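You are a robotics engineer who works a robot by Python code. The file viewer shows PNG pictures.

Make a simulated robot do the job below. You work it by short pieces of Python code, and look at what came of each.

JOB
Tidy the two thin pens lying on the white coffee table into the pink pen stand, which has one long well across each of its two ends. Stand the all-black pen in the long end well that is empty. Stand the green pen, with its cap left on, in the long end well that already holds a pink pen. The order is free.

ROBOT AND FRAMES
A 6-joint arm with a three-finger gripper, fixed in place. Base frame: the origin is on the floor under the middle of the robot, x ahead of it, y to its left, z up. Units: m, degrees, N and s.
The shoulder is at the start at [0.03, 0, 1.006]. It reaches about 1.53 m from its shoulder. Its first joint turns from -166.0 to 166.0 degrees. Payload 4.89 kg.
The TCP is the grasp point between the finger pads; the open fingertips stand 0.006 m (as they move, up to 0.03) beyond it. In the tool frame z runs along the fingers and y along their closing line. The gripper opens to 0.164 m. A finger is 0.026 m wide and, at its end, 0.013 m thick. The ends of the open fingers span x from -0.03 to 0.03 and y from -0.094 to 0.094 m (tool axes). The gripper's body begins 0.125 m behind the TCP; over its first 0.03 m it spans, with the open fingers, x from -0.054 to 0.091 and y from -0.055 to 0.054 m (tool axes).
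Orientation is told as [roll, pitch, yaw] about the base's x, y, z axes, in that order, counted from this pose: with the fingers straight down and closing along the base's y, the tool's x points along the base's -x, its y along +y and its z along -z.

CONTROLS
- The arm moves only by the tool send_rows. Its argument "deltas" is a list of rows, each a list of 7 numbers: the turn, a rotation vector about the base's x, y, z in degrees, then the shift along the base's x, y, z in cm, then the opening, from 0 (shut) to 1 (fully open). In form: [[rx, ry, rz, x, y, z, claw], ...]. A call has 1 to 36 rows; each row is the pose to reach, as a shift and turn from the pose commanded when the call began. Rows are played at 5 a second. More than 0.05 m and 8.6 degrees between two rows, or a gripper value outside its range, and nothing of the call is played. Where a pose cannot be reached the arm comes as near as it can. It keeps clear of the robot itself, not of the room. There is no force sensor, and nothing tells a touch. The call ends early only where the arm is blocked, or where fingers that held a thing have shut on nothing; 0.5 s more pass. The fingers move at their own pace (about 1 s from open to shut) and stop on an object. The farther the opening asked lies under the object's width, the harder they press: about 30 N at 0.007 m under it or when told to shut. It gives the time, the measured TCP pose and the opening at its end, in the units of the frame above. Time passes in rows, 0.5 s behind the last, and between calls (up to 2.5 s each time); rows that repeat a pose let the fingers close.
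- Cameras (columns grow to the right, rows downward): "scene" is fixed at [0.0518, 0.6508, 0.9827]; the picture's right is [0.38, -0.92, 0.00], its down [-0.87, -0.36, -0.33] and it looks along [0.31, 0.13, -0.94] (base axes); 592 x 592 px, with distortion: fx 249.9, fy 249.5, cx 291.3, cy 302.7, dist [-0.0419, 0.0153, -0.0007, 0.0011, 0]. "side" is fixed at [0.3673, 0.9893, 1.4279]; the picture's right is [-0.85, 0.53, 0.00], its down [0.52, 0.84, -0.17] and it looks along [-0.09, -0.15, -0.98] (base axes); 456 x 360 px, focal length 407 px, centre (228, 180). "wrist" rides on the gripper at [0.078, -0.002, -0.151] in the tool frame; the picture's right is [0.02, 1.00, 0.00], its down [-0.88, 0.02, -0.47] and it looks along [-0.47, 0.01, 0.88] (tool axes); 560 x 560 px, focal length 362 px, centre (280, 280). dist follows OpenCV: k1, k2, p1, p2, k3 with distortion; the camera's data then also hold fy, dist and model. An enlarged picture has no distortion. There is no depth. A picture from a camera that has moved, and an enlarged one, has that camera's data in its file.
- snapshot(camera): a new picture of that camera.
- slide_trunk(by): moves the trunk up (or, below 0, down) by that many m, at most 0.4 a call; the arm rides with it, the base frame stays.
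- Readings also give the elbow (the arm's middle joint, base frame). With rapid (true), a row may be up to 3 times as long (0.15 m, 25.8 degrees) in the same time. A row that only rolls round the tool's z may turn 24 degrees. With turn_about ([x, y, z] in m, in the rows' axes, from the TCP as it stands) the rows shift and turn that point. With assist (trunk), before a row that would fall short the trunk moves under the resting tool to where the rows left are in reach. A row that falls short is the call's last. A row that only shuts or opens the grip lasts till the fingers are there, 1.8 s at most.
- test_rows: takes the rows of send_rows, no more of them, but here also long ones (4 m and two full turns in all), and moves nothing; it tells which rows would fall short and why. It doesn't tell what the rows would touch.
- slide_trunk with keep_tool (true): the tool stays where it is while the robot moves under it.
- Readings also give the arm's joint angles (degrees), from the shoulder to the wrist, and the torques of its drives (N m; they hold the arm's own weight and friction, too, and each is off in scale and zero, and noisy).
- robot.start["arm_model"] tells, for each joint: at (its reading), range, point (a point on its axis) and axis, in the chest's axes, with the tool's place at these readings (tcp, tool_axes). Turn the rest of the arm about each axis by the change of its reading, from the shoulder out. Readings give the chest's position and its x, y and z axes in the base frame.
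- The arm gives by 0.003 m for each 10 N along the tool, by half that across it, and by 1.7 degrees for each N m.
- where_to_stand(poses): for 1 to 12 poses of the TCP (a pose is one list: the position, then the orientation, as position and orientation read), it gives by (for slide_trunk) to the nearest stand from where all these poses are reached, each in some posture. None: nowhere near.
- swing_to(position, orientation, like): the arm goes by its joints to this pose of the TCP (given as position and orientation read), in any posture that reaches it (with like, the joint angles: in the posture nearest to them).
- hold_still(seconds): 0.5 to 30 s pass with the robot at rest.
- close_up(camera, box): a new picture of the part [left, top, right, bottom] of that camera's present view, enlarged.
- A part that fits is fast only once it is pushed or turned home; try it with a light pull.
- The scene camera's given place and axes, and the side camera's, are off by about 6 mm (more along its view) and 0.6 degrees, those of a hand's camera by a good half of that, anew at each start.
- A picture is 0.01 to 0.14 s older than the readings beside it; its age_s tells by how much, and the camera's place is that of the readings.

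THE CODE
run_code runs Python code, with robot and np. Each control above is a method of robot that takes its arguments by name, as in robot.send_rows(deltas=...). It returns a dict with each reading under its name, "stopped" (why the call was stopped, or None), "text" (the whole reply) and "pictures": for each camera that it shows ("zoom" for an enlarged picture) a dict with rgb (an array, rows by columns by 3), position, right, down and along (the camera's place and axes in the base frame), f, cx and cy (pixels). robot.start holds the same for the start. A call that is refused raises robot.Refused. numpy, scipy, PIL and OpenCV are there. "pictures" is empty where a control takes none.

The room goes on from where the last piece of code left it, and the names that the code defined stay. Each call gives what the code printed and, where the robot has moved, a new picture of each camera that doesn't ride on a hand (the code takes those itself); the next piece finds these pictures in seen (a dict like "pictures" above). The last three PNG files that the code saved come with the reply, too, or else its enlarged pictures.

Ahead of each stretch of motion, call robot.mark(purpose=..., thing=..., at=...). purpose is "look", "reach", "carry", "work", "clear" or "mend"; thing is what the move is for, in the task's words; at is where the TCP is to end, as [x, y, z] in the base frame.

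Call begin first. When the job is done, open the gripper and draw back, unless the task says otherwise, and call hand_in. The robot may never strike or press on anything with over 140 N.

Request:
begin()

```text
The code runs in /workdir/runs/start0.
time: 0.0
position: [0.2134, 0.5806, 0.7074]
orientation: [0.2, 0.0, -0.1]
gripper_width: 0.1637
joint angles: [-72.4, 31.0, 0.0, 158.2, 0.0, 90.0, 72.4]
joint torques: [-0.84, -28.85, -3.02, -20.65, -0.03, -0.39, 0.07]
elbow: [0.1208, 0.2937, 1.5118]
trunk travel left (down, up): [-0.053, 0.337]
chest position: [0.0005, 0.0004, 1.0053]
chest axes: [[1.0, 0.0, 0.0], [0.0, 1.0, 0.0], [0.0, 0.0, 1.0]]
at 0 s; pictures: scene, side
```

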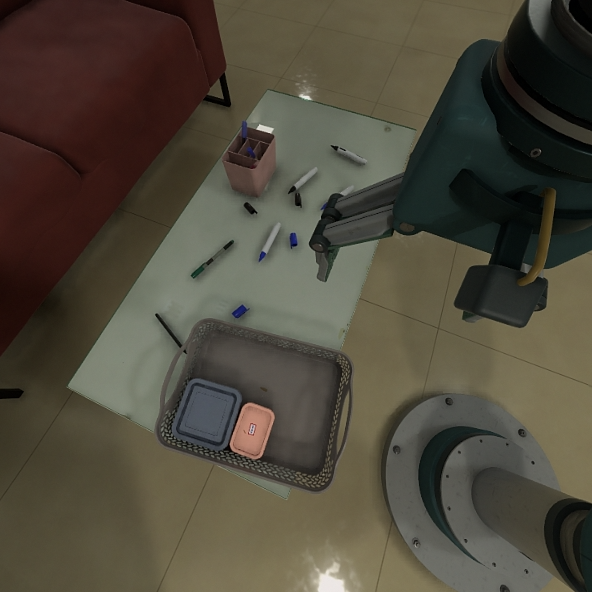

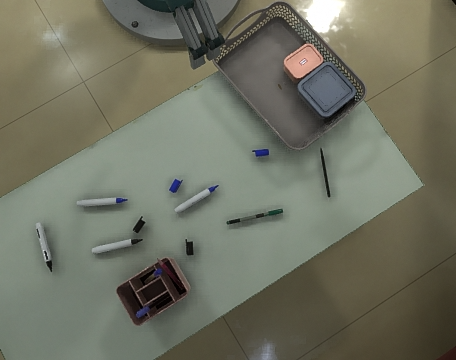

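```python
import numpy as np, cv2
from PIL import Image
print(robot.start.keys())
print(robot.start['text'])
print(robot.start['arm_model'])
for k,p in robot.start['pictures'].items():
    print(k,{a:b for a,b in p.items() if a!='rgb'})
def save(p,name):
    Image.fromarray(p['rgb'] if isinstance(p,dict) else p).save(name)
Z={}
def cu(cam,box,name):
    r=robot.close_up(camera=cam,box=box); p=r['pictures']['zoom']; save(p,name+'.png'); Z[name]=p
    print(name,p['rgb'].shape,{a:b for a,b in p.items() if a!='rgb'})
    return p
cu('side',[105,245,200,340],'side_stand')
cu('scene',[205,110,300,205],'scene_stand')
r=robot.snapshot(camera='wrist'); w0=r['pictures']['wrist']; save(w0,'w0.png'); print({a:b for a,b in w0.items() if a!='rgb'})
```

```text
dict_keys(['stopped', 'text', 'time', 'position', 'orientation', 'gripper_width', 'joint angles', 'joint torques', 'elbow', 'trunk travel left (down, up)', 'chest position', 'chest axes', 'pictures', 'arm_model'])
time: 0.0
position: [0.2134, 0.5806, 0.7074]
orientation: [0.2, 0.0, -0.1]
gripper_width: 0.1637
joint angles: [-72.4, 31.0, 0.0, 158.2, 0.0, 90.0, 72.4]
joint torques: [-0.84, -28.85, -3.02, -20.65, -0.03, -0.39, 0.07]
elbow: [0.1208, 0.2937, 1.5118]
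trunk travel left (down, up): [-0.053, 0.337]
chest position: [0.0005, 0.0004, 1.0053]
chest axes: [[1.0, 0.0, 0.0], [0.0, 1.0, 0.0], [0.0, 0.0, 1.0]]
{'at': [-72.42, 31.02, 0.0, 158.21, 0.0, 90.0, 72.43], 'range': [[-164.0, 164.0], [-52.0, 84.0], [0.0, 0.0], [28.0, 167.0], [-164.0, 164.0], [-115.0, 115.0], [-172.0, 172.0]], 'point': [[0.03, 0.0, -0.178], [0.03, 0.0, 0.0], [0.0577, 0.0874, 0.1524], [0.1223, 0.2913, 0.508], [0.1836, 0.4849, -0.0001], [0.2138, 0.5802, -0.0001], [0.2138, 0.5802, -0.0651]], 'axis': [[0.0, 0.0, -1.0], [0.0, 0.0, 0.0], [0.0, 0.0, 0.0], [0.0, 0.0, 0.0], [0.302, 0.9533, 0.0], [-0.9533, 0.302, -0.0001], [0.0, 0.0, -1.0]], 'slides': [False, False, False, False, False, False, False], 'tcp': [0.2138, 0.5802, -0.2971], 'tool_axes': [[-1.0, 0.0, 0.0], [0.0, 1.0, 0.0], [0.0, 0.0, -1.0]]}
scene {'position': array([0.0518, 0.6508, 0.9827]), 'right': array([ 0.381 , -0.9246,  0.    ]), 'down': array([-0.8719, -0.3593, -0.3327]), 'along': array([ 0.3076,  0.1268, -0.943 ]), 'f': 249.9, 'cx': 291.3, 'cy': 302.7, 'fy': 249.5, 'dist': array([-0.0419,  0.0153, -0.0007,  0.0011,  0.    ]), 'model': 'radial', 'age_s': 0.034}
wrist {'position': array([0.1338, 0.5794, 0.8595]), 'right': array([-1.930e-02,  9.998e-01,  6.000e-04]), 'down': array([0.8804, 0.0168, 0.474 ]), 'along': array([ 0.4739,  0.0097, -0.8805]), 'f': 361.6, 'cx': 280.0, 'cy': 280.0, 'age_s': 0.025}
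side {'position': array([0.3673, 0.9893, 1.4279]), 'right': array([-0.8506,  0.5257,  0.    ]), 'down': array([ 0.5178,  0.8377, -0.1736]), 'along': array([-0.0913, -0.1477, -0.9848]), 'f': 407.1, 'cx': 228.0, 'cy': 180.0, 'age_s': 0.014}
side_stand (360, 456, 3) {'position': array([0.3673, 0.9893, 1.4279]), 'right': array([-0.8506,  0.5257,  0.    ]), 'down': array([ 0.5178,  0.8377, -0.1736]), 'along': array([-0.0913, -0.1477, -0.9848]), 'f': 1542.8, 'cx': 514.1, 'cy': -246.3, 'age_s': 0.014}
scene_stand (592, 592, 3) {'position': array([0.0518, 0.6508, 0.9827]), 'right': array([ 0.381 , -0.9246,  0.    ]), 'down': array([-0.8719, -0.3593, -0.3327]), 'along': array([ 0.3076,  0.1268, -0.943 ]), 'f': 1494.8, 'cx': 534.4, 'cy': 1180.4, 'age_s': 0.034}
{'position': array([0.1338, 0.5794, 0.8595]), 'right': array([-1.930e-02,  9.998e-01,  6.000e-04]), 'down': array([0.8804, 0.0168, 0.474 ]), 'along': array([ 0.4739,  0.0097, -0.8805]), 'f': 361.6, 'cx': 280.0, 'cy': 280.0, 'age_s': 0.025}
at 0 s; pictures: side_stand.png, scene_stand.png, w0.png
```

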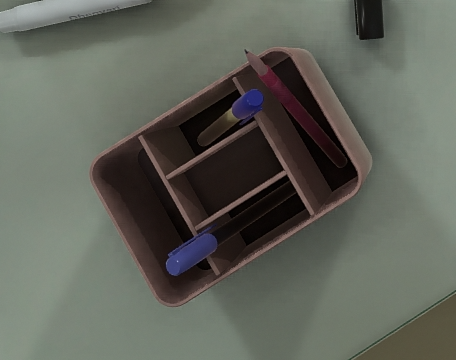

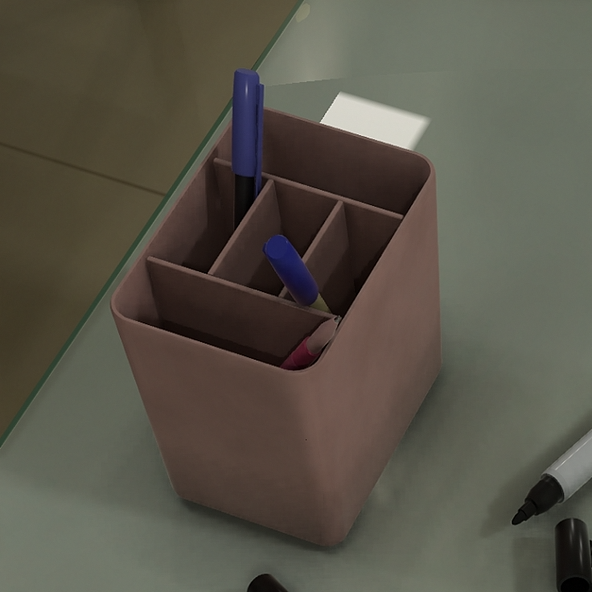

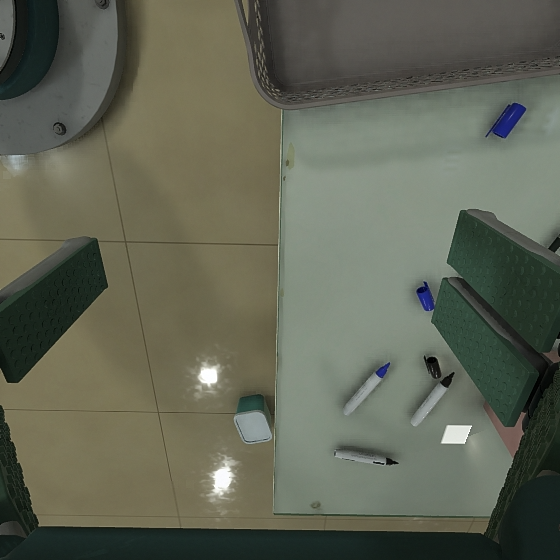

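```python
cu('side',[217,186,293,246],'side_green')
cu('scene',[175,220,255,300],'scene_green')
cu('side',[287,143,363,203],'side_black')
```

```text
side_green (360, 456, 3) {'position': array([0.3673, 0.9893, 1.4279]), 'right': array([-0.8506,  0.5257,  0.    ]), 'down': array([ 0.5178,  0.8377, -0.1736]), 'along': array([-0.0913, -0.1477, -0.9848]), 'f': 2442.8, 'cx': 66.0, 'cy': -36.0, 'age_s': 0.014}
scene_green (592, 592, 3) {'position': array([0.0518, 0.6508, 0.9827]), 'right': array([ 0.381 , -0.9246,  0.    ]), 'down': array([-0.8719, -0.3593, -0.3327]), 'along': array([ 0.3076,  0.1268, -0.943 ]), 'f': 1812.7, 'cx': 855.3, 'cy': 610.0, 'age_s': 0.034}
side_black (360, 456, 3) {'position': array([0.3673, 0.9893, 1.4279]), 'right': array([-0.8506,  0.5257,  0.    ]), 'down': array([ 0.5178,  0.8377, -0.1736]), 'along': array([-0.0913, -0.1477, -0.9848]), 'f': 2442.8, 'cx': -354.0, 'cy': 222.0, 'age_s': 0.014}
at 0 s; pictures: side_green.png, scene_green.png, side_black.png
```

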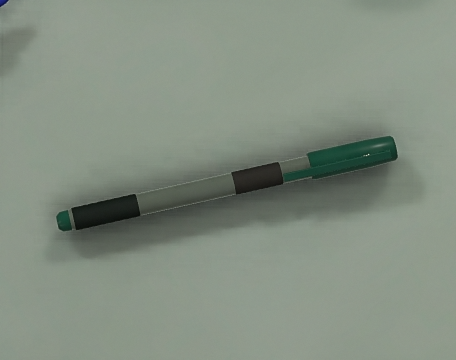

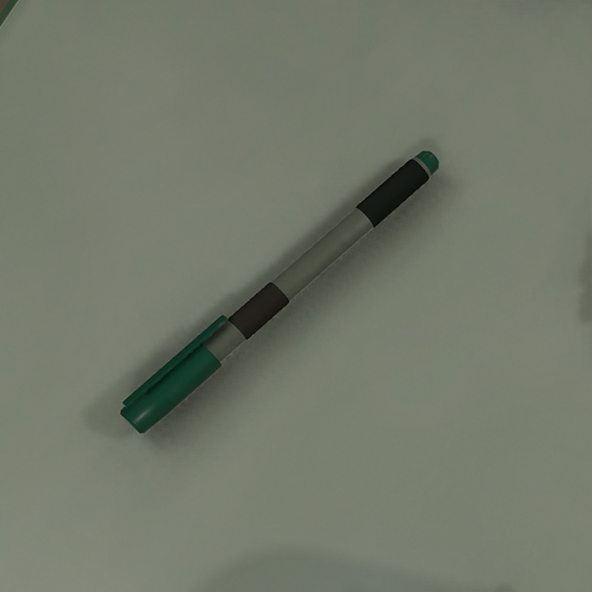

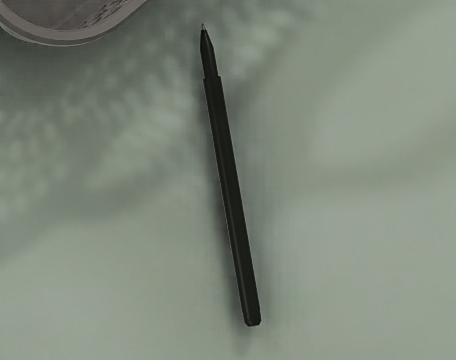

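```python
cu('scene',[135,295,215,375],'scene_black')
cu('scene',[290,160,430,300],'scene_fing')
cu('side',[160,0,260,80],'side_fing')
```

```text
scene_black (592, 592, 3) {'position': array([0.0518, 0.6508, 0.9827]), 'right': array([ 0.381 , -0.9246,  0.    ]), 'down': array([-0.8719, -0.3593, -0.3327]), 'along': array([ 0.3076,  0.1268, -0.943 ]), 'f': 1788.5, 'cx': 1140.9, 'cy': 59.3, 'age_s': 0.034}
scene_fing (592, 592, 3) {'position': array([0.0518, 0.6508, 0.9827]), 'right': array([ 0.381 , -0.9246,  0.    ]), 'down': array([-0.8719, -0.3593, -0.3327]), 'along': array([ 0.3076,  0.1268, -0.943 ]), 'f': 1035.2, 'cx': 6.4, 'cy': 603.2, 'age_s': 0.034}
side_fing (360, 456, 3) {'position': array([0.3673, 0.9893, 1.4279]), 'right': array([-0.8506,  0.5257,  0.    ]), 'down': array([ 0.5178,  0.8377, -0.1736]), 'along': array([-0.0913, -0.1477, -0.9848]), 'f': 1832.1, 'cx': 309.0, 'cy': 810.0, 'age_s': 0.014}
at 0 s; pictures: scene_black.png, scene_fing.png, side_fing.png
```

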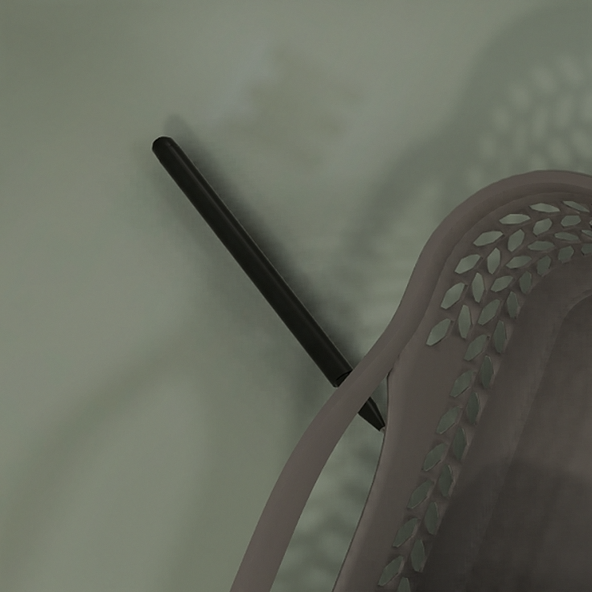

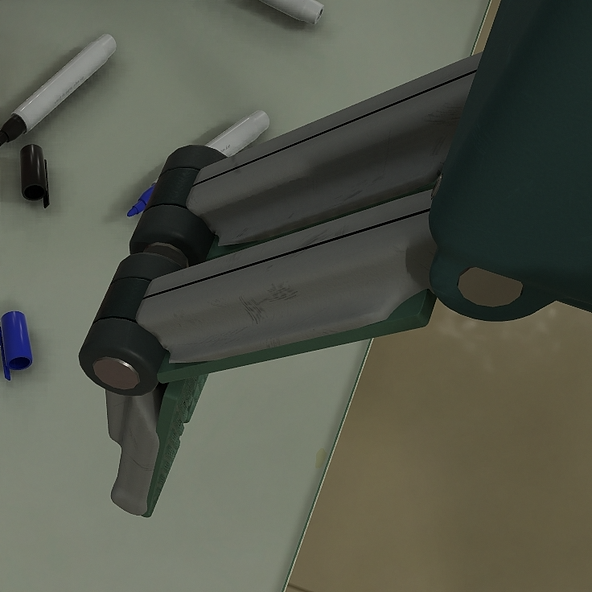

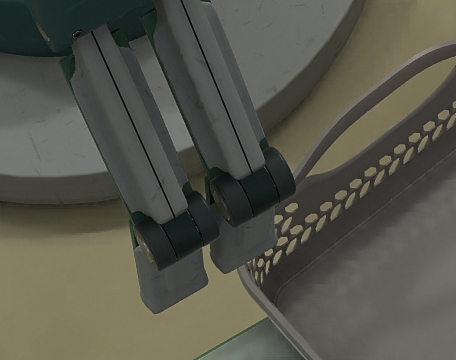

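```python
def ray(p,u,v):
    if 'dist' in p:
        K=np.array([[p['f'],0,p['cx']],[0,p['fy'],p['cy']],[0,0,1]])
        x,y=cv2.undistortPoints(np.array([[[u,v]]],float),K,np.array(p['dist']))[0,0]
    else:
        x=(u-p['cx'])/p['f']; y=(v-p['cy'])/p['f']
    d=np.array(p['along'])+x*np.array(p['right'])+y*np.array(p['down'])
    return np.array(p['position'],float),d/np.linalg.norm(d)
def tri(*obs):
    A=np.zeros((3,3));b=np.zeros(3);R=[]
    for p,u,v in obs:
        o,d=ray(p,u,v);M=np.eye(3)-np.outer(d,d);A+=M;b+=M@o;R.append((o,M))
    X=np.linalg.solve(A,b)
    return X,[np.linalg.norm(M@(X-o)) for o,M in R]
def onz(p,u,v,z):
    o,d=ray(p,u,v);return o+d*(z-o[2])/d[2]
def proj(p,X):
    d=np.array(X)-p['position'];z=d@p['along']
    return np.array([p['cx']+p['f']*(d@p['right'])/z,p['cy']+p['f']*(d@p['down'])/z])
np.set_printoptions(precision=4,suppress=True)
S=robot.start['pictures']
pts={
'g_tail':((Z['side_green'],57,222),(Z['scene_green'],434,156)),
'g_cap':((Z['side_green'],397,148),(Z['scene_green'],130,422)),
'g_b1':((Z['side_green'],138,205),(Z['scene_green'],365,217)),
'g_b2':((Z['side_green'],233,183),(Z['scene_green'],281,292)),
'b_tail':((Z['side_black'],253,325),(Z['scene_black'],159,142)),
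'b_sh':((Z['side_black'],212,78),(Z['scene_black'],343,380)),
'st_A':((Z['side_stand'],95,165),(Z['scene_stand'],431,158)),
'st_B':((Z['side_stand'],283,49),(Z['scene_stand'],302,372)),
'st_C':((Z['side_stand'],360,186),(Z['scene_stand'],113,312)),
'div1a':((Z['side_stand'],140,135),(Z['scene_stand'],403,217)),
'div1b':((Z['side_stand'],218,275),(Z['scene_stand'],214,159)),
'div2a':((Z['side_stand'],235,77),(Z['scene_stand'],338,317)),
'div2b':((Z['side_stand'],313,214),(Z['scene_stand'],148,259)),
'blue1top':((Z['side_stand'],174,267),(Z['scene_stand'],245,72)),
'blue2top':((Z['side_stand'],255,99),(Z['scene_stand'],276,245)),
'pinktop':((Z['side_stand'],246,49),(Z['scene_stand'],340,318)),
}
for k,o in pts.items():
    X,e=tri(*o);print(k,X,np.array(e))
```

```text
g_tail [0.3337 0.9286 0.429 ] [0.0003 0.0003]
g_cap [0.2004 0.9756 0.4309] [0.0007 0.0007]
g_b1 [0.3021 0.9399 0.4289] [0.0001 0.0001]
g_b2 [0.2644 0.9527 0.4294] [0.0001 0.0001]
b_tail [0.0851 1.0075 0.4297] [0.0003 0.0003]
b_sh [0.0413 0.9122 0.431 ] [0.0002 0.0002]
st_A [0.6108 0.9298 0.5264] [0.0009 0.0009]
st_B [0.4872 0.931  0.5218] [0.0008 0.0008]
st_C [0.4893 1.0197 0.5187] [0.0001 0.0001]
div1a [0.5816 0.9293 0.5211] [0.0001 0.0001]
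div1b [0.5821 1.0191 0.5208] [0.0002 0.0002]
div2a [0.5187 0.93   0.5224] [0.0004 0.0004]
div2b [0.5197 1.0188 0.5202] [0. 0.]
blue1top [0.592  1.0019 0.5554] [0. 0.]
blue2top [0.5099 0.9481 0.5553] [0.0002 0.0002]
pinktop [0.5035 0.9204 0.537 ] [0. 0.]
at 0 s; pictures: none, as the robot has not moved
```

```python
cu('wrist',[325,340,465,480],'w0_mark')
cu('side',[25,180,155,283],'side_mark')
cu('scene',[275,125,375,225],'scene_mark')
```

```text
w0_mark (560, 560, 3) {'position': array([0.1338, 0.5794, 0.8595]), 'right': array([-0.0193,  0.9998,  0.0006]), 'down': array([0.8804, 0.0168, 0.474 ]), 'along': array([ 0.4739,  0.0097, -0.8805]), 'f': 1446.2, 'cx': -180.0, 'cy': -240.0, 'age_s': 0.025}
side_mark (360, 456, 3) {'position': array([0.3673, 0.9893, 1.4279]), 'right': array([-0.8506,  0.5257,  0.    ]), 'down': array([ 0.5178,  0.8377, -0.1736]), 'along': array([-0.0913, -0.1477, -0.9848]), 'f': 1423.0, 'cx': 710.3, 'cy': 0.0, 'age_s': 0.014}
scene_mark (592, 592, 3) {'position': array([0.0518, 0.6508, 0.9827]), 'right': array([ 0.381 , -0.9246,  0.    ]), 'down': array([-0.8719, -0.3593, -0.3327]), 'along': array([ 0.3076,  0.1268, -0.943 ]), 'f': 1434.6, 'cx': 99.6, 'cy': 1040.5, 'age_s': 0.034}
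at 0 s; pictures: w0_mark.png, side_mark.png, scene_mark.png
```

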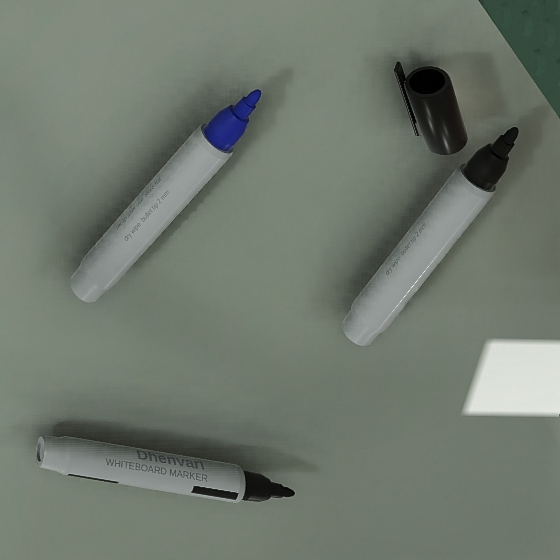

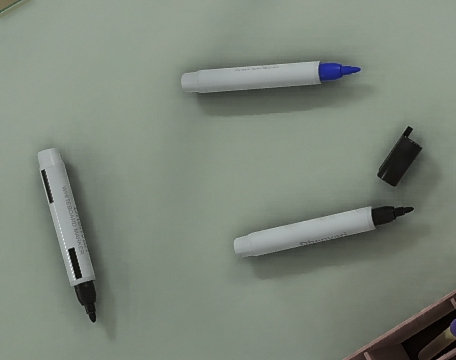

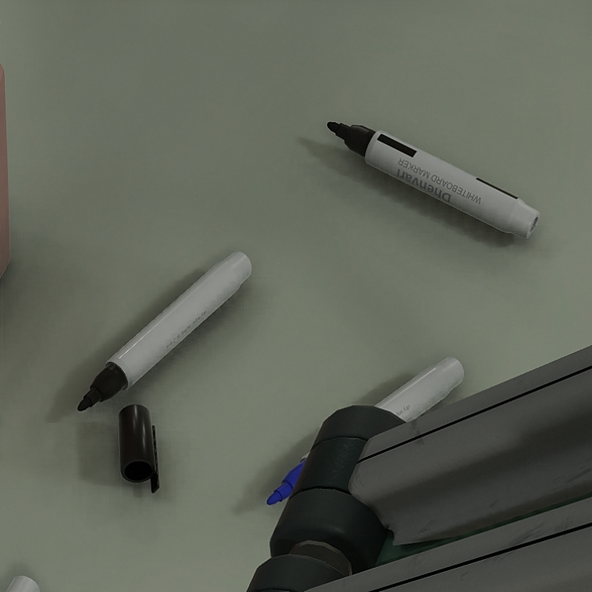

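```python
cu('side',[265,80,385,175],'side_bask')
cu('scene',[135,305,275,445],'scene_bask')
cu('side',[140,248,200,308],'side_well')
```

```text
side_bask (360, 456, 3) {'position': array([0.3673, 0.9893, 1.4279]), 'right': array([-0.8506,  0.5257,  0.    ]), 'down': array([ 0.5178,  0.8377, -0.1736]), 'along': array([-0.0913, -0.1477, -0.9848]), 'f': 1542.8, 'cx': -139.6, 'cy': 378.9, 'age_s': 0.014}
scene_bask (592, 592, 3) {'position': array([0.0518, 0.6508, 0.9827]), 'right': array([ 0.381 , -0.9246,  0.    ]), 'down': array([-0.8719, -0.3593, -0.3327]), 'along': array([ 0.3076,  0.1268, -0.943 ]), 'f': 1026.1, 'cx': 659.0, 'cy': -9.3, 'age_s': 0.034}
side_well (360, 456, 3) {'position': array([0.3673, 0.9893, 1.4279]), 'right': array([-0.8506,  0.5257,  0.    ]), 'down': array([ 0.5178,  0.8377, -0.1736]), 'along': array([-0.0913, -0.1477, -0.9848]), 'f': 2442.8, 'cx': 576.0, 'cy': -408.0, 'age_s': 0.014}
at 0 s; pictures: side_bask.png, scene_bask.png, side_well.png
```

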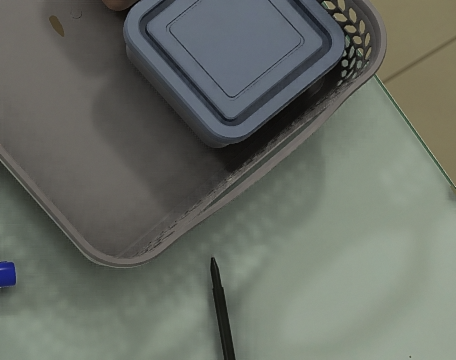

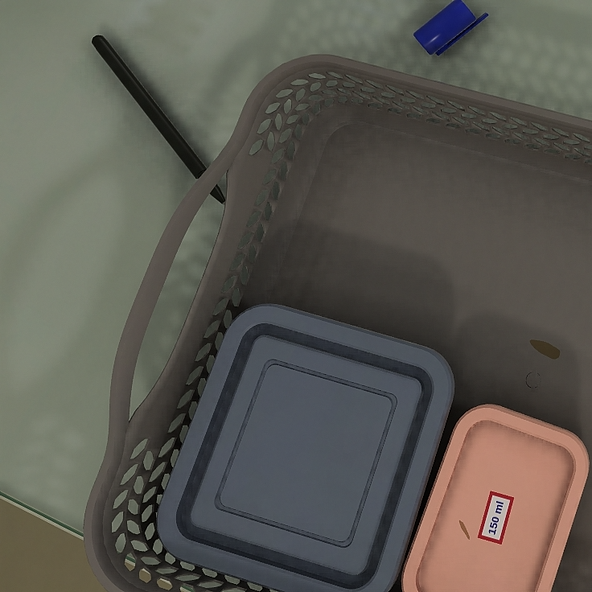

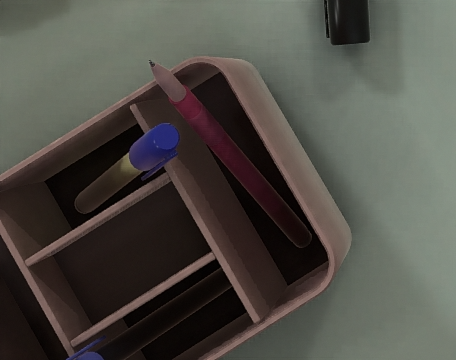

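```python
M={'m1':((Z['w0_mark'],259,91),(Z['side_mark'],360,69),(Z['scene_mark'],268,503)),
'm2':((Z['w0_mark'],517,128),(Z['side_mark'],413,208.5),(Z['scene_mark'],79,409)),
'm3':((Z['w0_mark'],295,493),(Z['side_mark'],94,321),(Z['scene_mark'],328,124))}
for k,o in M.items():
    print(k,'all',*[np.array(a) for a in tri(*o)],'w+side',tri(o[0],o[1])[0],'side+scene',tri(o[1],o[2])[0])
print('black tip',onz(Z['side_black'],203,24,0.430))
for z in (0.48,0.50,0.52,0.54):
    print(z,'side',[onz(Z['side_bask'],u,v,z)[:2] for u,v in [(115,267),(160,253),(200,222),(260,180),(330,120)]])
    print(z,'scene',[onz(Z['scene_bask'],u,v,z)[:2] for u,v in [(300,56),(250,95),(215,160),(150,260),(112,400)]])
print('pink foot',onz(Z['side_well'],304,243,0.432))
for u,v in [(195,58),(222,72),(333,262),(322,291),(262,322),(132,106)]:
    print(onz(Z['side_well'],u,v,0.525))
for u,v in [(92,170),(100,157),(160,298),(178,305)]:
    print(onz(Z['side_stand'],u,v,0.525))
print('scene rim')
for u,v in [(112,300),(125,322),(285,372),(315,368),(436,170),(420,152),(270,110)]:
    print(onz(Z['scene_stand'],u,v,0.525))
print('scene foot')
for u,v in [(182,498),(325,547),(348,538),(442,375)]:
    print(onz(Z['scene_stand'],u,v,0.425))
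```

```text
m1 all [0.5092 0.754  0.4305] [0.0033 0.0028 0.0006] w+side [0.5091 0.754  0.4299] side+scene [0.5104 0.753  0.431 ]
m2 all [0.5257 0.8578 0.4309] [0.0033 0.0023 0.0011] w+side [0.5255 0.8581 0.4302] side+scene [0.527  0.8568 0.4313]
m3 all [0.7492 0.8096 0.4311] [0.0034 0.0022 0.0013] w+side [0.7491 0.8101 0.4305] side+scene [0.7503 0.8083 0.4315]
black tip [0.0309 0.8909 0.43  ]
0.48 side [array([0.1048, 0.8706]), array([0.0756, 0.878 ]), array([0.0427, 0.8745]), array([-0.0054,  0.8716]), array([-0.0662,  0.8621])]
0.48 scene [array([0.1137, 0.8736]), array([0.0863, 0.8869]), array([0.0512, 0.8864]), array([-0.002 ,  0.8904]), array([-0.0619,  0.8734])]
0.5 side [array([0.1103, 0.8731]), array([0.0817, 0.8803]), array([0.0495, 0.8769]), array([0.0025, 0.8741]), array([-0.0571,  0.8648])]
0.5 scene [array([0.1113, 0.8648]), array([0.085 , 0.8775]), array([0.0513, 0.877 ]), array([0.0002, 0.8809]), array([-0.0574,  0.8646])]
0.52 side [array([0.1159, 0.8756]), array([0.0879, 0.8827]), array([0.0564, 0.8793]), array([0.0104, 0.8765]), array([-0.048 ,  0.8674])]
0.52 scene [array([0.1088, 0.8559]), array([0.0836, 0.8681]), array([0.0513, 0.8676]), array([0.0023, 0.8714]), array([-0.0529,  0.8557])]
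0.54 side [array([0.1214, 0.8781]), array([0.094, 0.885]), array([0.0632, 0.8817]), array([0.0182, 0.879 ]), array([-0.0388,  0.8701])]
0.54 scene [array([0.1064, 0.8471]), array([0.0822, 0.8587]), array([0.0513, 0.8582]), array([0.0044, 0.8618]), array([-0.0483,  0.8468])]
pink foot [0.5039 1.0057 0.432 ]
[0.4916 0.9273 0.525 ]
[0.4858 0.9368 0.525 ]
[0.4857 1.0153 0.525 ]
[0.4941 1.0219 0.525 ]
[0.5178 1.0198 0.525 ]
[0.5196 0.9301 0.525 ]
[0.6134 0.932  0.525 ]
[0.606  0.9281 0.525 ]
[0.6147 1.0128 0.525 ]
[0.608  1.0213 0.525 ]
scene rim
[0.4889 1.0182 0.525 ]
[0.4803 1.0077 0.525 ]
[0.481  0.9359 0.525 ]
[0.4875 0.9257 0.525 ]
[0.6075 0.9252 0.525 ]
[0.6147 0.9359 0.525 ]
[0.6133 1.0065 0.525 ]
scene foot
[0.4859 1.0095 0.425 ]
[0.4855 0.9349 0.425 ]
[0.4943 0.9272 0.425 ]
[0.6023 0.9265 0.425 ]
at 0 s; pictures: none, as the robot has not moved
```

```python
from scipy.spatial.transform import Rotation as Rot, Slerp
R0=np.diag([-1.,1,-1])
def E(r,p,y): return Rot.from_euler('xyz',[r,p,y],degrees=True)
cmd={'p':np.array([0.2138,0.5804,0.7080]),'R':E(0,0,0),'c':1.0}
WMAX=0.164
def mkrows(path):
    rows=[]
    for p,R,c in path:
        rv=(R*cmd['R'].inv()).as_rotvec(degrees=True)
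        rows.append([*map(float,rv),*map(float,(np.array(p)-cmd['p'])*100),float(c)])
    return rows
def steps(path):
    P=[cmd['p']]+[np.array(a[0]) for a in path];Rs=[cmd['R']]+[a[1] for a in path]
    return len(path),max(np.linalg.norm(P[i+1]-P[i]) for i in range(len(path))),max(np.degrees((Rs[i+1]*Rs[i].inv()).magnitude()) for i in range(len(path)))
LOG=[]
def go(path,**kw):
    r=robot.send_rows(deltas=mkrows(path),**kw)
    cmd['p']=np.array(path[-1][0],float);cmd['R']=path[-1][1];cmd['c']=path[-1][2]
    print(r['text']);print('stopped',r['stopped'],'cmd',cmd['p'],cmd['R'].as_euler('xyz',degrees=True))
    LOG.append((dict(cmd),{k:v for k,v in r.items() if k!='pictures'}))
    return r
def ease(n,a=0.25):
    t=np.linspace(0,1,2001);v=np.minimum(1,np.minimum(t/a,(1-t)/a));v=np.sin(v*np.pi/2)
    s=np.cumsum(v);s=(s-s[0])/(s[-1]-s[0]);return np.interp(np.arange(1,n+1)/n,t,s)
def sm(x):
    x=np.clip(x,0,1);return x*x*(3-2*x)
def bez(ctrl,n,a=0.25):
    from math import comb
    C=np.array(ctrl,float);k=len(C)-1;t=np.linspace(0,1,1001)
    B=sum(comb(k,i)*(t**i*(1-t)**(k-i))[:,None]*C[i] for i in range(k+1))
    L=np.r_[0,np.cumsum(np.linalg.norm(np.diff(B,axis=0),axis=1))];s=ease(n,a)
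    return np.array([np.interp(s*L[-1],L,B[:,j]) for j in range(3)]).T,s
def curve(ctrl,R1,c1,n,rr=(0,1),cr=(0,1),a=0.25):
    P,s=bez([cmd['p']]+list(ctrl),n,a);sl=Slerp([0,1],Rot.concatenate([cmd['R'],R1]))
    t=np.arange(1,n+1)/n
    es=np.r_[0,ease(200,0.25)]
    f=lambda x:float(np.interp(np.clip(x,0,1),np.linspace(0,1,201),es))
    return [(P[i],sl(f((t[i]-rr[0])/(rr[1]-rr[0]))),cmd['c']+(c1-cmd['c'])*float(np.clip((t[i]-cr[0])/(cr[1]-cr[0]),0,1))) for i in range(n)]
path=curve([[0.232,0.85,0.68],[0.2394,0.9618,0.62],[0.2394,0.9618,0.53]],E(0,0,-19.4),0.034/WMAX,14,cr=(0,0.7))
print(steps(path));print(robot.test_rows(deltas=mkrows(path))['text'])
for az in (0,15,30):
    t=[path[-1],([0.24,0.96,0.455],E(0,0,-19.4),0.2),([0.3,0.96,0.6],E(0,-30,-15),0.2),([0.5,0.99,0.68],E(0,-90,az),0.2),([0.5,0.99,0.56],E(0,-90,az),0.2)]
    print(az,robot.test_rows(deltas=mkrows(t))['text'])
t=[([0.05,0.93,0.455],E(0,0,65),0.2),([0.1,0.93,0.65],E(0,-10,65),0.2),([0.596,0.955,0.68],E(0,-90,90),0.2),([0.596,0.955,0.56],E(0,-90,90),0.2)]
print(robot.test_rows(deltas=mkrows(t))['text'])
```

```text
(14, np.float64(0.03956902939840722), np.float64(1.6933862738774543))
every row is in reach
0 would fall short: row 5 (row 5: joint 2 at its end (1 is at the shoulder); short by 0.06 m and 0.0 degrees; no clear posture reaches the last pose from here; it does with the tool turned by [0.0, 15.0, 0.0] degrees about the base axes; with assist the robot looks for a place from which the rows are in reach)
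15 would fall short: row 5 (row 5: joint 2 at its end (1 is at the shoulder); short by 0.017 m and 0.0 degrees; the last pose is in reach with the trunk moved by -0.05 m; with assist the robot looks for a place from which the rows are in reach)
30 every row is in reach
would fall short: row 1, 2 (row 1: the arm would meet the robot's body; short by 0.062 m and 8.0 degrees; another posture of the arm reaches the last pose; with assist the robot looks for a place from which the rows are in reach)
at 0 s; pictures: scene, side
```

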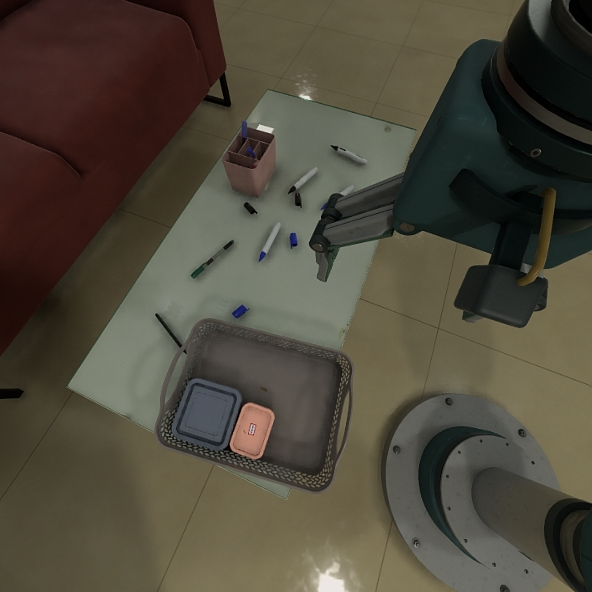

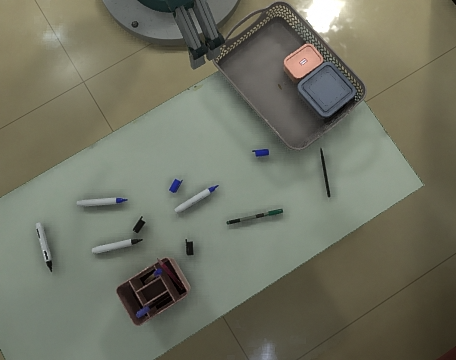

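```python
def ik(p,R,Zs=1.0053):
    Rt=R.as_matrix()@R0;w=np.array(p)-0.2971*Rt[:,2]
    az=np.arctan2(w[1],w[0]-0.03);r=np.hypot(w[0]-0.03,w[1])-0.1;z=w[2]-Zs
    a,b=0.5928,0.5471;D=np.hypot(r,z);ph=np.arctan2(r,z)
    j2=ph-np.arccos((a*a+D*D-b*b)/(2*a*D));j4=ph+np.arccos((b*b+D*D-a*a)/(2*b*D))
    rad=np.array([np.cos(az),np.sin(az),0]);tan=np.array([-np.sin(az),np.cos(az),0])
    j6=np.arccos(Rt[:,2]@rad);j5=np.arctan2(Rt[:,2]@tan,-Rt[2,2])
    y6=tan*np.cos(j5)+np.array([0,0,1])*np.sin(j5)
    j7=np.arctan2(np.cross(y6,Rt[:,1])@Rt[:,2],y6@Rt[:,1])
    return np.degrees([-az,j2,j4,j5,j6,j7]).round(1)
print(ik(cmd['p'],cmd['R']))
def T(t):
    s=robot.test_rows(deltas=mkrows(t))['text'];print(np.array(t[-1][0]),t[-1][1].as_euler('xyz',degrees=True).round(),ik(t[-1][0],t[-1][1]),s[:260])
import warnings;warnings.filterwarnings('ignore')
for yaw in (0,30,65,-115):
    for z in (0.65,0.55,0.455):
        T([([0.24,0.96,0.65],E(0,0,-19),0.2),([0.05,0.93,0.65],E(0,0,yaw),0.2),([0.05,0.93,z],E(0,0,yaw),0.2)])
```

```text
[-72.4  31.1 158.2   0.   90.   72.4]
[0.05 0.93 0.65] [0. 0. 0.] [-88.8  53.  139.3   0.   90.   88.8] would fall short: row 2, 3 (row 2: the arm would meet the robot's body; short by 0.027 m and 3.0 degrees; no clear posture reaches the last pose from here; it does with the tool turned by [-11.0, 11.0, 0.0] degrees about the base axes; with assist the robot lo
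[0.05 0.93 0.55] [0. 0. 0.] [-88.8  60.7 145.1   0.   90.   88.8] would fall short: row 2, 3 (row 2: the arm would meet the robot's body; short by 0.027 m and 3.0 degrees; no clear posture reaches the last pose from here; it does with the tool turned by [-11.0, 11.0, 0.0] degrees about the base axes; with assist the robot lo
[0.05  0.93  0.455] [0. 0. 0.] [-88.8  68.5 149.4   0.   90.   88.8] would fall short: row 2, 3 (row 2: the arm would meet the robot's body; short by 0.027 m and 3.0 degrees; no clear posture reaches the last pose from here; it does with the tool turned by [-11.0, 11.0, 0.0] degrees about the base axes; with assist the robot lo
[0.05 0.93 0.65] [ 0.  0. 30.] [-88.8  53.  139.3   0.   90.   58.8] would fall short: row 2, 3 (row 2: the arm would meet the robot's body; short by 0.026 m and 7.0 degrees; no clear posture reaches the last pose from here; it does with the tool turned by [-7.0, 13.0, 0.0] degrees about the base axes; with assist the robot loo
[0.05 0.93 0.55] [ 0.  0. 30.] [-88.8  60.7 145.1   0.   90.   58.8] would fall short: row 2, 3 (row 2: the arm would meet the robot's body; short by 0.026 m and 7.0 degrees; no clear posture reaches the last pose from here; it does with the tool turned by [-7.0, 13.0, 0.0] degrees about the base axes; with assist the robot loo
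[0.05  0.93  0.455] [ 0.  0. 30.] [-88.8  68.5 149.4   0.   90.   58.8] would fall short: row 2, 3 (row 2: the arm would meet the robot's body; short by 0.026 m and 7.0 degrees; no clear posture reaches the last pose from here; it does with the tool turned by [-7.0, 13.0, 0.0] degrees about the base axes; with assist the robot loo
[0.05 0.93 0.65] [ 0.  0. 65.] [-88.8  53.  139.3   0.   90.   23.8] would fall short: row 2, 3 (row 2: the arm would meet the robot's body; short by 0.025 m and 10.0 degrees; no clear posture reaches the last pose from here; it does with the tool turned by [-14.0, 6.0, 0.0] degrees about the base axes; with assist the robot lo
[0.05 0.93 0.55] [ 0.  0. 65.] [-88.8  60.7 145.1   0.   90.   23.8] would fall short: row 2, 3 (row 2: the arm would meet the robot's body; short by 0.025 m and 10.0 degrees; no clear posture reaches the last pose from here; it does with the tool turned by [-14.0, 6.0, 0.0] degrees about the base axes; with assist the robot lo
[0.05  0.93  0.455] [ 0.  0. 65.] [-88.8  68.5 149.4   0.   90.   23.8] would fall short: row 2, 3 (row 2: the arm would meet the robot's body; short by 0.025 m and 10.0 degrees; no clear posture reaches the last pose from here; it does with the tool turned by [-14.0, 6.0, 0.0] degrees about the base axes; with assist the robot lo
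[0.05 0.93 0.65] [   0.    0. -115.] [ -88.8   53.   139.3    0.    90.  -156.2] would fall short: row 2, 3 (row 2: joint 6 at its end (1 is at the shoulder); short by 0.055 m and 28.0 degrees; no clear posture reaches the last pose from here; it does with the tool turned by [6.0, 14.0, 0.0] degrees about the base axes; with assist the rob
[0.05 0.93 0.55] [   0.    0. -115.] [ -88.8   60.7  145.1    0.    90.  -156.2] would fall short: row 2, 3 (row 2: joint 6 at its end (1 is at the shoulder); short by 0.055 m and 28.0 degrees; no clear posture reaches the last pose from here; it does with the tool turned by [6.0, 14.0, 0.0] degrees about the base axes; with assist the rob
[0.05  0.93  0.455] [   0.    0. -115.] [ -88.8   68.5  149.4    0.    90.  -156.2] would fall short: row 2, 3 (row 2: joint 6 at its end (1 is at the shoulder); short by 0.055 m and 28.0 degrees; no clear posture reaches the last pose from here; it does with the tool turned by [6.0, 14.0, 0.0] degrees about the base axes; with assist the rob
at 0 s; pictures: scene, side
```

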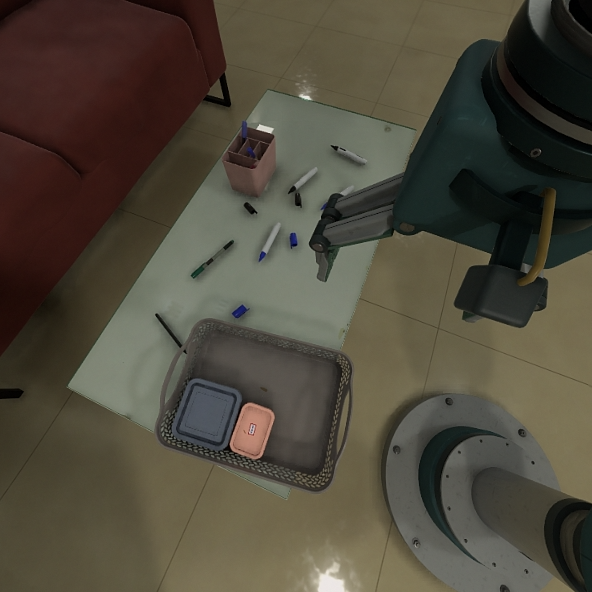

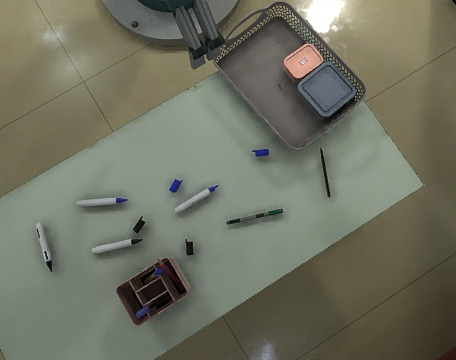

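```python
import time
def ok(t):
    s=robot.test_rows(deltas=mkrows(t))['text'];return s.startswith('every'),s
def pol(r,az,z): return [0.03+r*np.cos(np.radians(az)),r*np.sin(np.radians(az)),z]
t0=time.time()
for r_ in (0.7,0.93,1.1):
    for z in (0.455,0.65,0.85):
        out=[]
        t=[(pol(r_,72,z),E(0,0,0),0.2)]+[(pol(r_,az,z),E(0,0,0),0.2) for az in range(74,110,2)]
        o,s=ok(t);print(r_,z,s[:230])
print(time.time()-t0)
```

```text
0.7 0.455 would fall short: row 1, 2, 3, 4, 5, 6, 7, 8, 9, 10, 11, 12, 13, 14, 15, 16, 17, 18, 19 (row 1: joint 3 at its end (1 is at the shoulder); short by 0.135 m and 0.0 degrees; no clear posture reaches the last pose from here; with as
0.7 0.65 would fall short: row 9, 10, 11, 12, 13, 14, 15, 16, 17, 18, 19 (row 9: the arm would meet the robot's body; short by 0.011 m and 0.0 degrees; no clear posture reaches the last pose from here; with assist the robot looks for a pla
0.7 0.85 would fall short: row 1, 2, 3, 4, 5, 6, 7, 8, 9, 10, 11, 12, 13, 14, 15, 16, 17, 18, 19 (row 1: the arm would meet the robot's body; short by 0.145 m and 0.0 degrees; no clear posture reaches the last pose from here; with assist t
0.93 0.455 would fall short: row 9, 10, 11, 12, 13, 14, 15, 16, 17, 18, 19 (row 9: the arm would meet the robot's body; short by 0.012 m and 0.0 degrees; no clear posture reaches the last pose from here; with assist the robot looks for a pla
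0.93 0.65 would fall short: row 9, 10, 11, 12, 13, 14, 15, 16, 17, 18, 19 (row 9: the arm would meet the robot's body; short by 0.012 m and 0.0 degrees; no clear posture reaches the last pose from here; with assist the robot looks for a pla
0.93 0.85 would fall short: row 9, 10, 11, 12, 13, 14, 15, 16, 17, 18, 19 (row 9: the arm would meet the robot's body; short by 0.012 m and 0.0 degrees; no clear posture reaches the last pose from here; with assist the robot looks for a pla
1.1 0.455 would fall short: row 9, 10, 11, 12, 13, 14, 15, 16, 17, 18, 19 (row 9: the arm would meet the robot's body; short by 0.015 m and 0.0 degrees; no clear posture reaches the last pose from here; with assist the robot looks for a pla
1.1 0.65 would fall short: row 9, 10, 11, 12, 13, 14, 15, 16, 17, 18, 19 (row 9: the arm would meet the robot's body; short by 0.015 m and 0.0 degrees; no clear posture reaches the last pose from here; with assist the robot looks for a pla
1.1 0.85 would fall short: row 9, 10, 11, 12, 13, 14, 15, 16, 17, 18, 19 (row 9: the arm would meet the robot's body; short by 0.016 m and 0.0 degrees; no clear posture reaches the last pose from here; with assist the robot looks for a pla
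2.0959227085113525
at 0 s; pictures: scene, side
```

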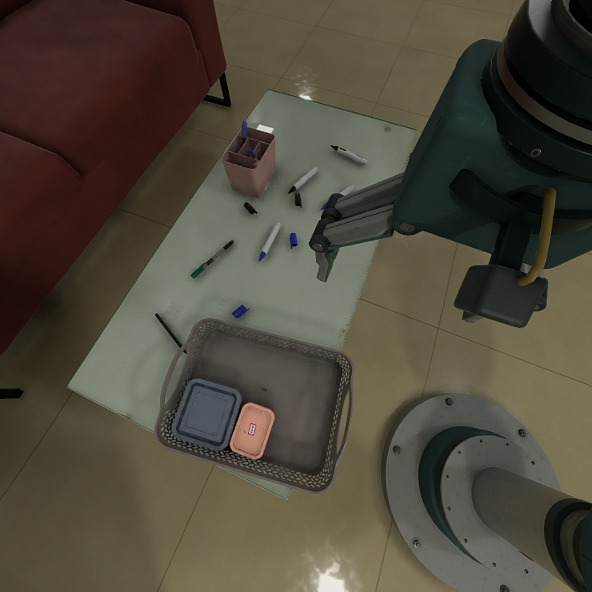

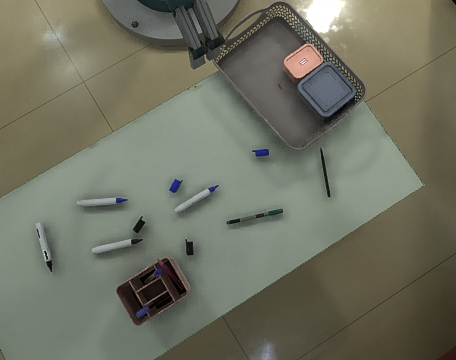

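```python
g_t=np.array([0.3337,0.9286,0.43]);g_c=np.array([0.2004,0.9756,0.43]);u=(g_c-g_t)/np.linalg.norm(g_c-g_t)
G=g_t+0.105*u
path=curve([[0.228,0.85,0.68],[G[0],G[1],0.62],[G[0],G[1],0.525]],E(0,0,-19.4),0.030/WMAX,14,cr=(0,0.7))
print(steps(path))
robot.mark(purpose='reach',thing='green pen',at=[float(G[0]),float(G[1]),0.456])
r=go(path)
def ws(name):
    p=robot.snapshot(camera='wrist')['pictures']['wrist'];Z[name]=p;save(p,name+'.png');print(name,{a:b for a,b in p.items() if a!='rgb'});return p
ws('w1')
cu('scene',[140,200,260,320],'scene1')
```

```text
(14, np.float64(0.04000325208112065), np.float64(1.6933862738774543))
time: 3.3
position: [0.2341, 0.9634, 0.5267]
orientation: [0.1, 0.2, -19.2]
gripper_width: 0.0298
joint angles: [-78.0, 65.8, 0.0, 141.1, 0.0, 89.9, 97.2]
joint torques: [-1.18, -49.99, -2.79, -29.46, 0.08, -0.46, 0.21]
elbow: [0.143, 0.5291, 1.2483]
joints allow a turn about the tool's z of: [70.0, -270.0]
trunk travel left (down, up): [-0.053, 0.337]
chest position: [0.0005, 0.0003, 1.0053]
chest axes: [[1.0, 0.0001, 0.0], [-0.0001, 1.0, 0.0001], [0.0, -0.0001, 1.0]]
stopped None cmd [0.2347 0.9635 0.525 ] [  0.    0.  -19.4]
w1 {'position': array([0.1592, 0.9878, 0.6777]), 'right': array([0.3097, 0.9509, 0.0025]), 'down': array([ 0.838 , -0.2742,  0.4718]), 'along': array([ 0.4492, -0.144 , -0.8817]), 'f': 361.6, 'cx': 280.0, 'cy': 280.0, 'age_s': 0.021}
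scene1 (592, 592, 3) {'position': array([0.0518, 0.6508, 0.9827]), 'right': array([ 0.381 , -0.9246,  0.    ]), 'down': array([-0.8719, -0.3593, -0.3327]), 'along': array([ 0.3076,  0.1268, -0.943 ]), 'f': 1201.8, 'cx': 742.6, 'cy': 505.4, 'age_s': 0.03}
at 3 s; pictures: scene, side, w1.png, scene1.png
```

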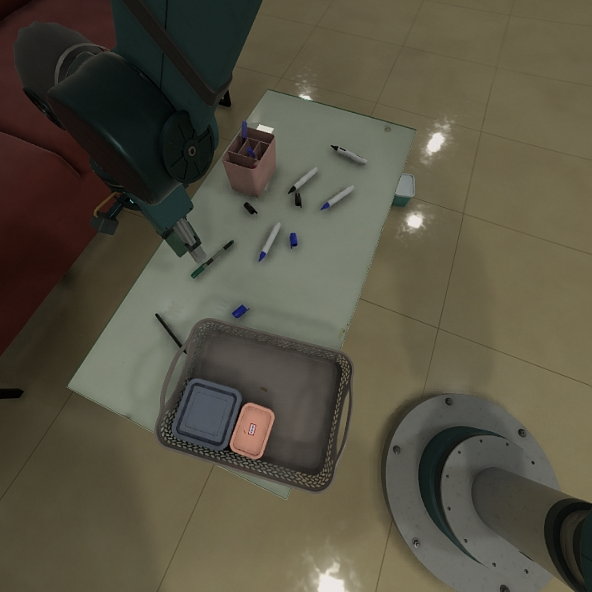

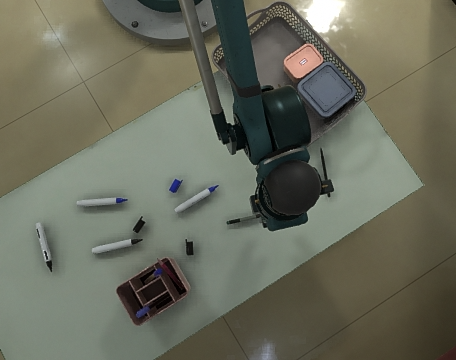

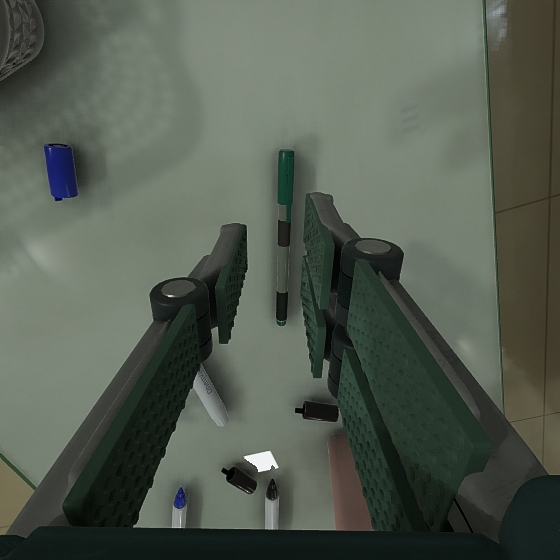

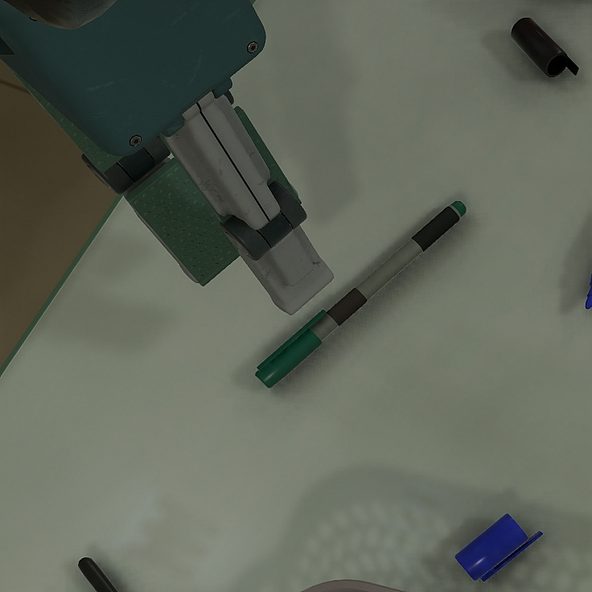

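```python
cu('wrist',[180,140,380,340],'w1_pen')
cu('wrist',[160,380,340,560],'w1_mark')
cu('wrist',[15,125,108,218],'w1_cap')
```

```text
w1_pen (560, 560, 3) {'position': array([0.1592, 0.9878, 0.6777]), 'right': array([0.3097, 0.9509, 0.0025]), 'down': array([ 0.838 , -0.2742,  0.4718]), 'along': array([ 0.4492, -0.144 , -0.8817]), 'f': 1012.4, 'cx': 280.0, 'cy': 392.0, 'age_s': 0.021}
w1_mark (560, 560, 3) {'position': array([0.1592, 0.9878, 0.6777]), 'right': array([0.3097, 0.9509, 0.0025]), 'down': array([ 0.838 , -0.2742,  0.4718]), 'along': array([ 0.4492, -0.144 , -0.8817]), 'f': 1124.9, 'cx': 373.3, 'cy': -311.1, 'age_s': 0.021}
w1_cap (560, 560, 3) {'position': array([0.1592, 0.9878, 0.6777]), 'right': array([0.3097, 0.9509, 0.0025]), 'down': array([ 0.838 , -0.2742,  0.4718]), 'along': array([ 0.4492, -0.144 , -0.8817]), 'f': 2177.1, 'cx': 1595.7, 'cy': 933.3, 'age_s': 0.021}
at 3 s; pictures: w1_pen.png, w1_mark.png, w1_cap.png
```

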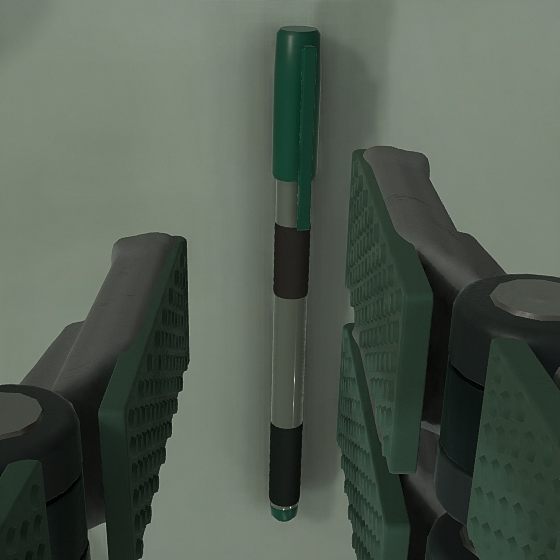

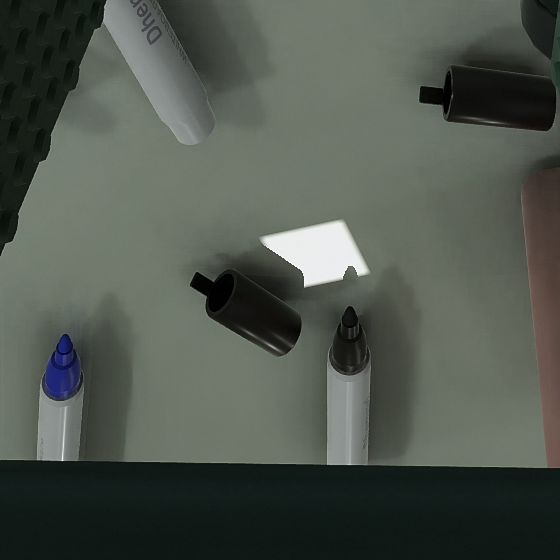

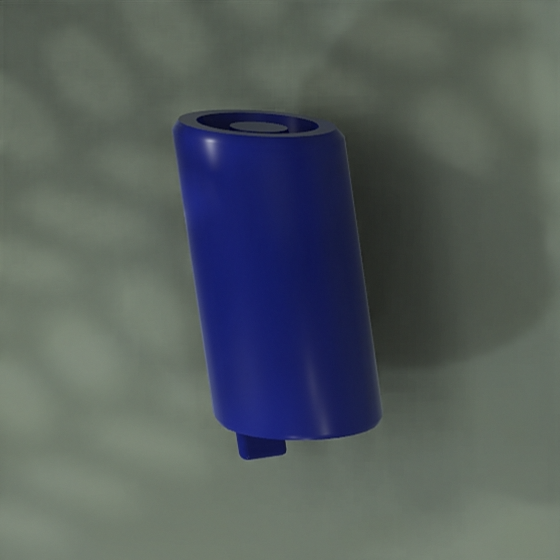

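```python
cu('scene',[165,215,245,295],'scene1_f')
cu('side',[190,70,360,240],'side1_wrist')
Image.fromarray(w0['rgb']).crop((470,85,540,155)).resize((560,560),Image.BICUBIC).save('w0_cap.png')
```

```text
scene1_f (592, 592, 3) {'position': array([0.0518, 0.6508, 0.9827]), 'right': array([ 0.381 , -0.9246,  0.    ]), 'down': array([-0.8719, -0.3593, -0.3327]), 'along': array([ 0.3076,  0.1268, -0.943 ]), 'f': 1807.0, 'cx': 927.4, 'cy': 645.8, 'age_s': 0.03}
side1_wrist (360, 456, 3) {'position': array([0.3673, 0.9893, 1.4279]), 'right': array([-0.8506,  0.5257,  0.    ]), 'down': array([ 0.5178,  0.8377, -0.1736]), 'along': array([-0.0913, -0.1477, -0.9848]), 'f': 862.2, 'cx': 128.5, 'cy': 232.9, 'age_s': 0.043}
at 3 s; pictures: scene1_f.png, side1_wrist.png, w0_cap.png
```

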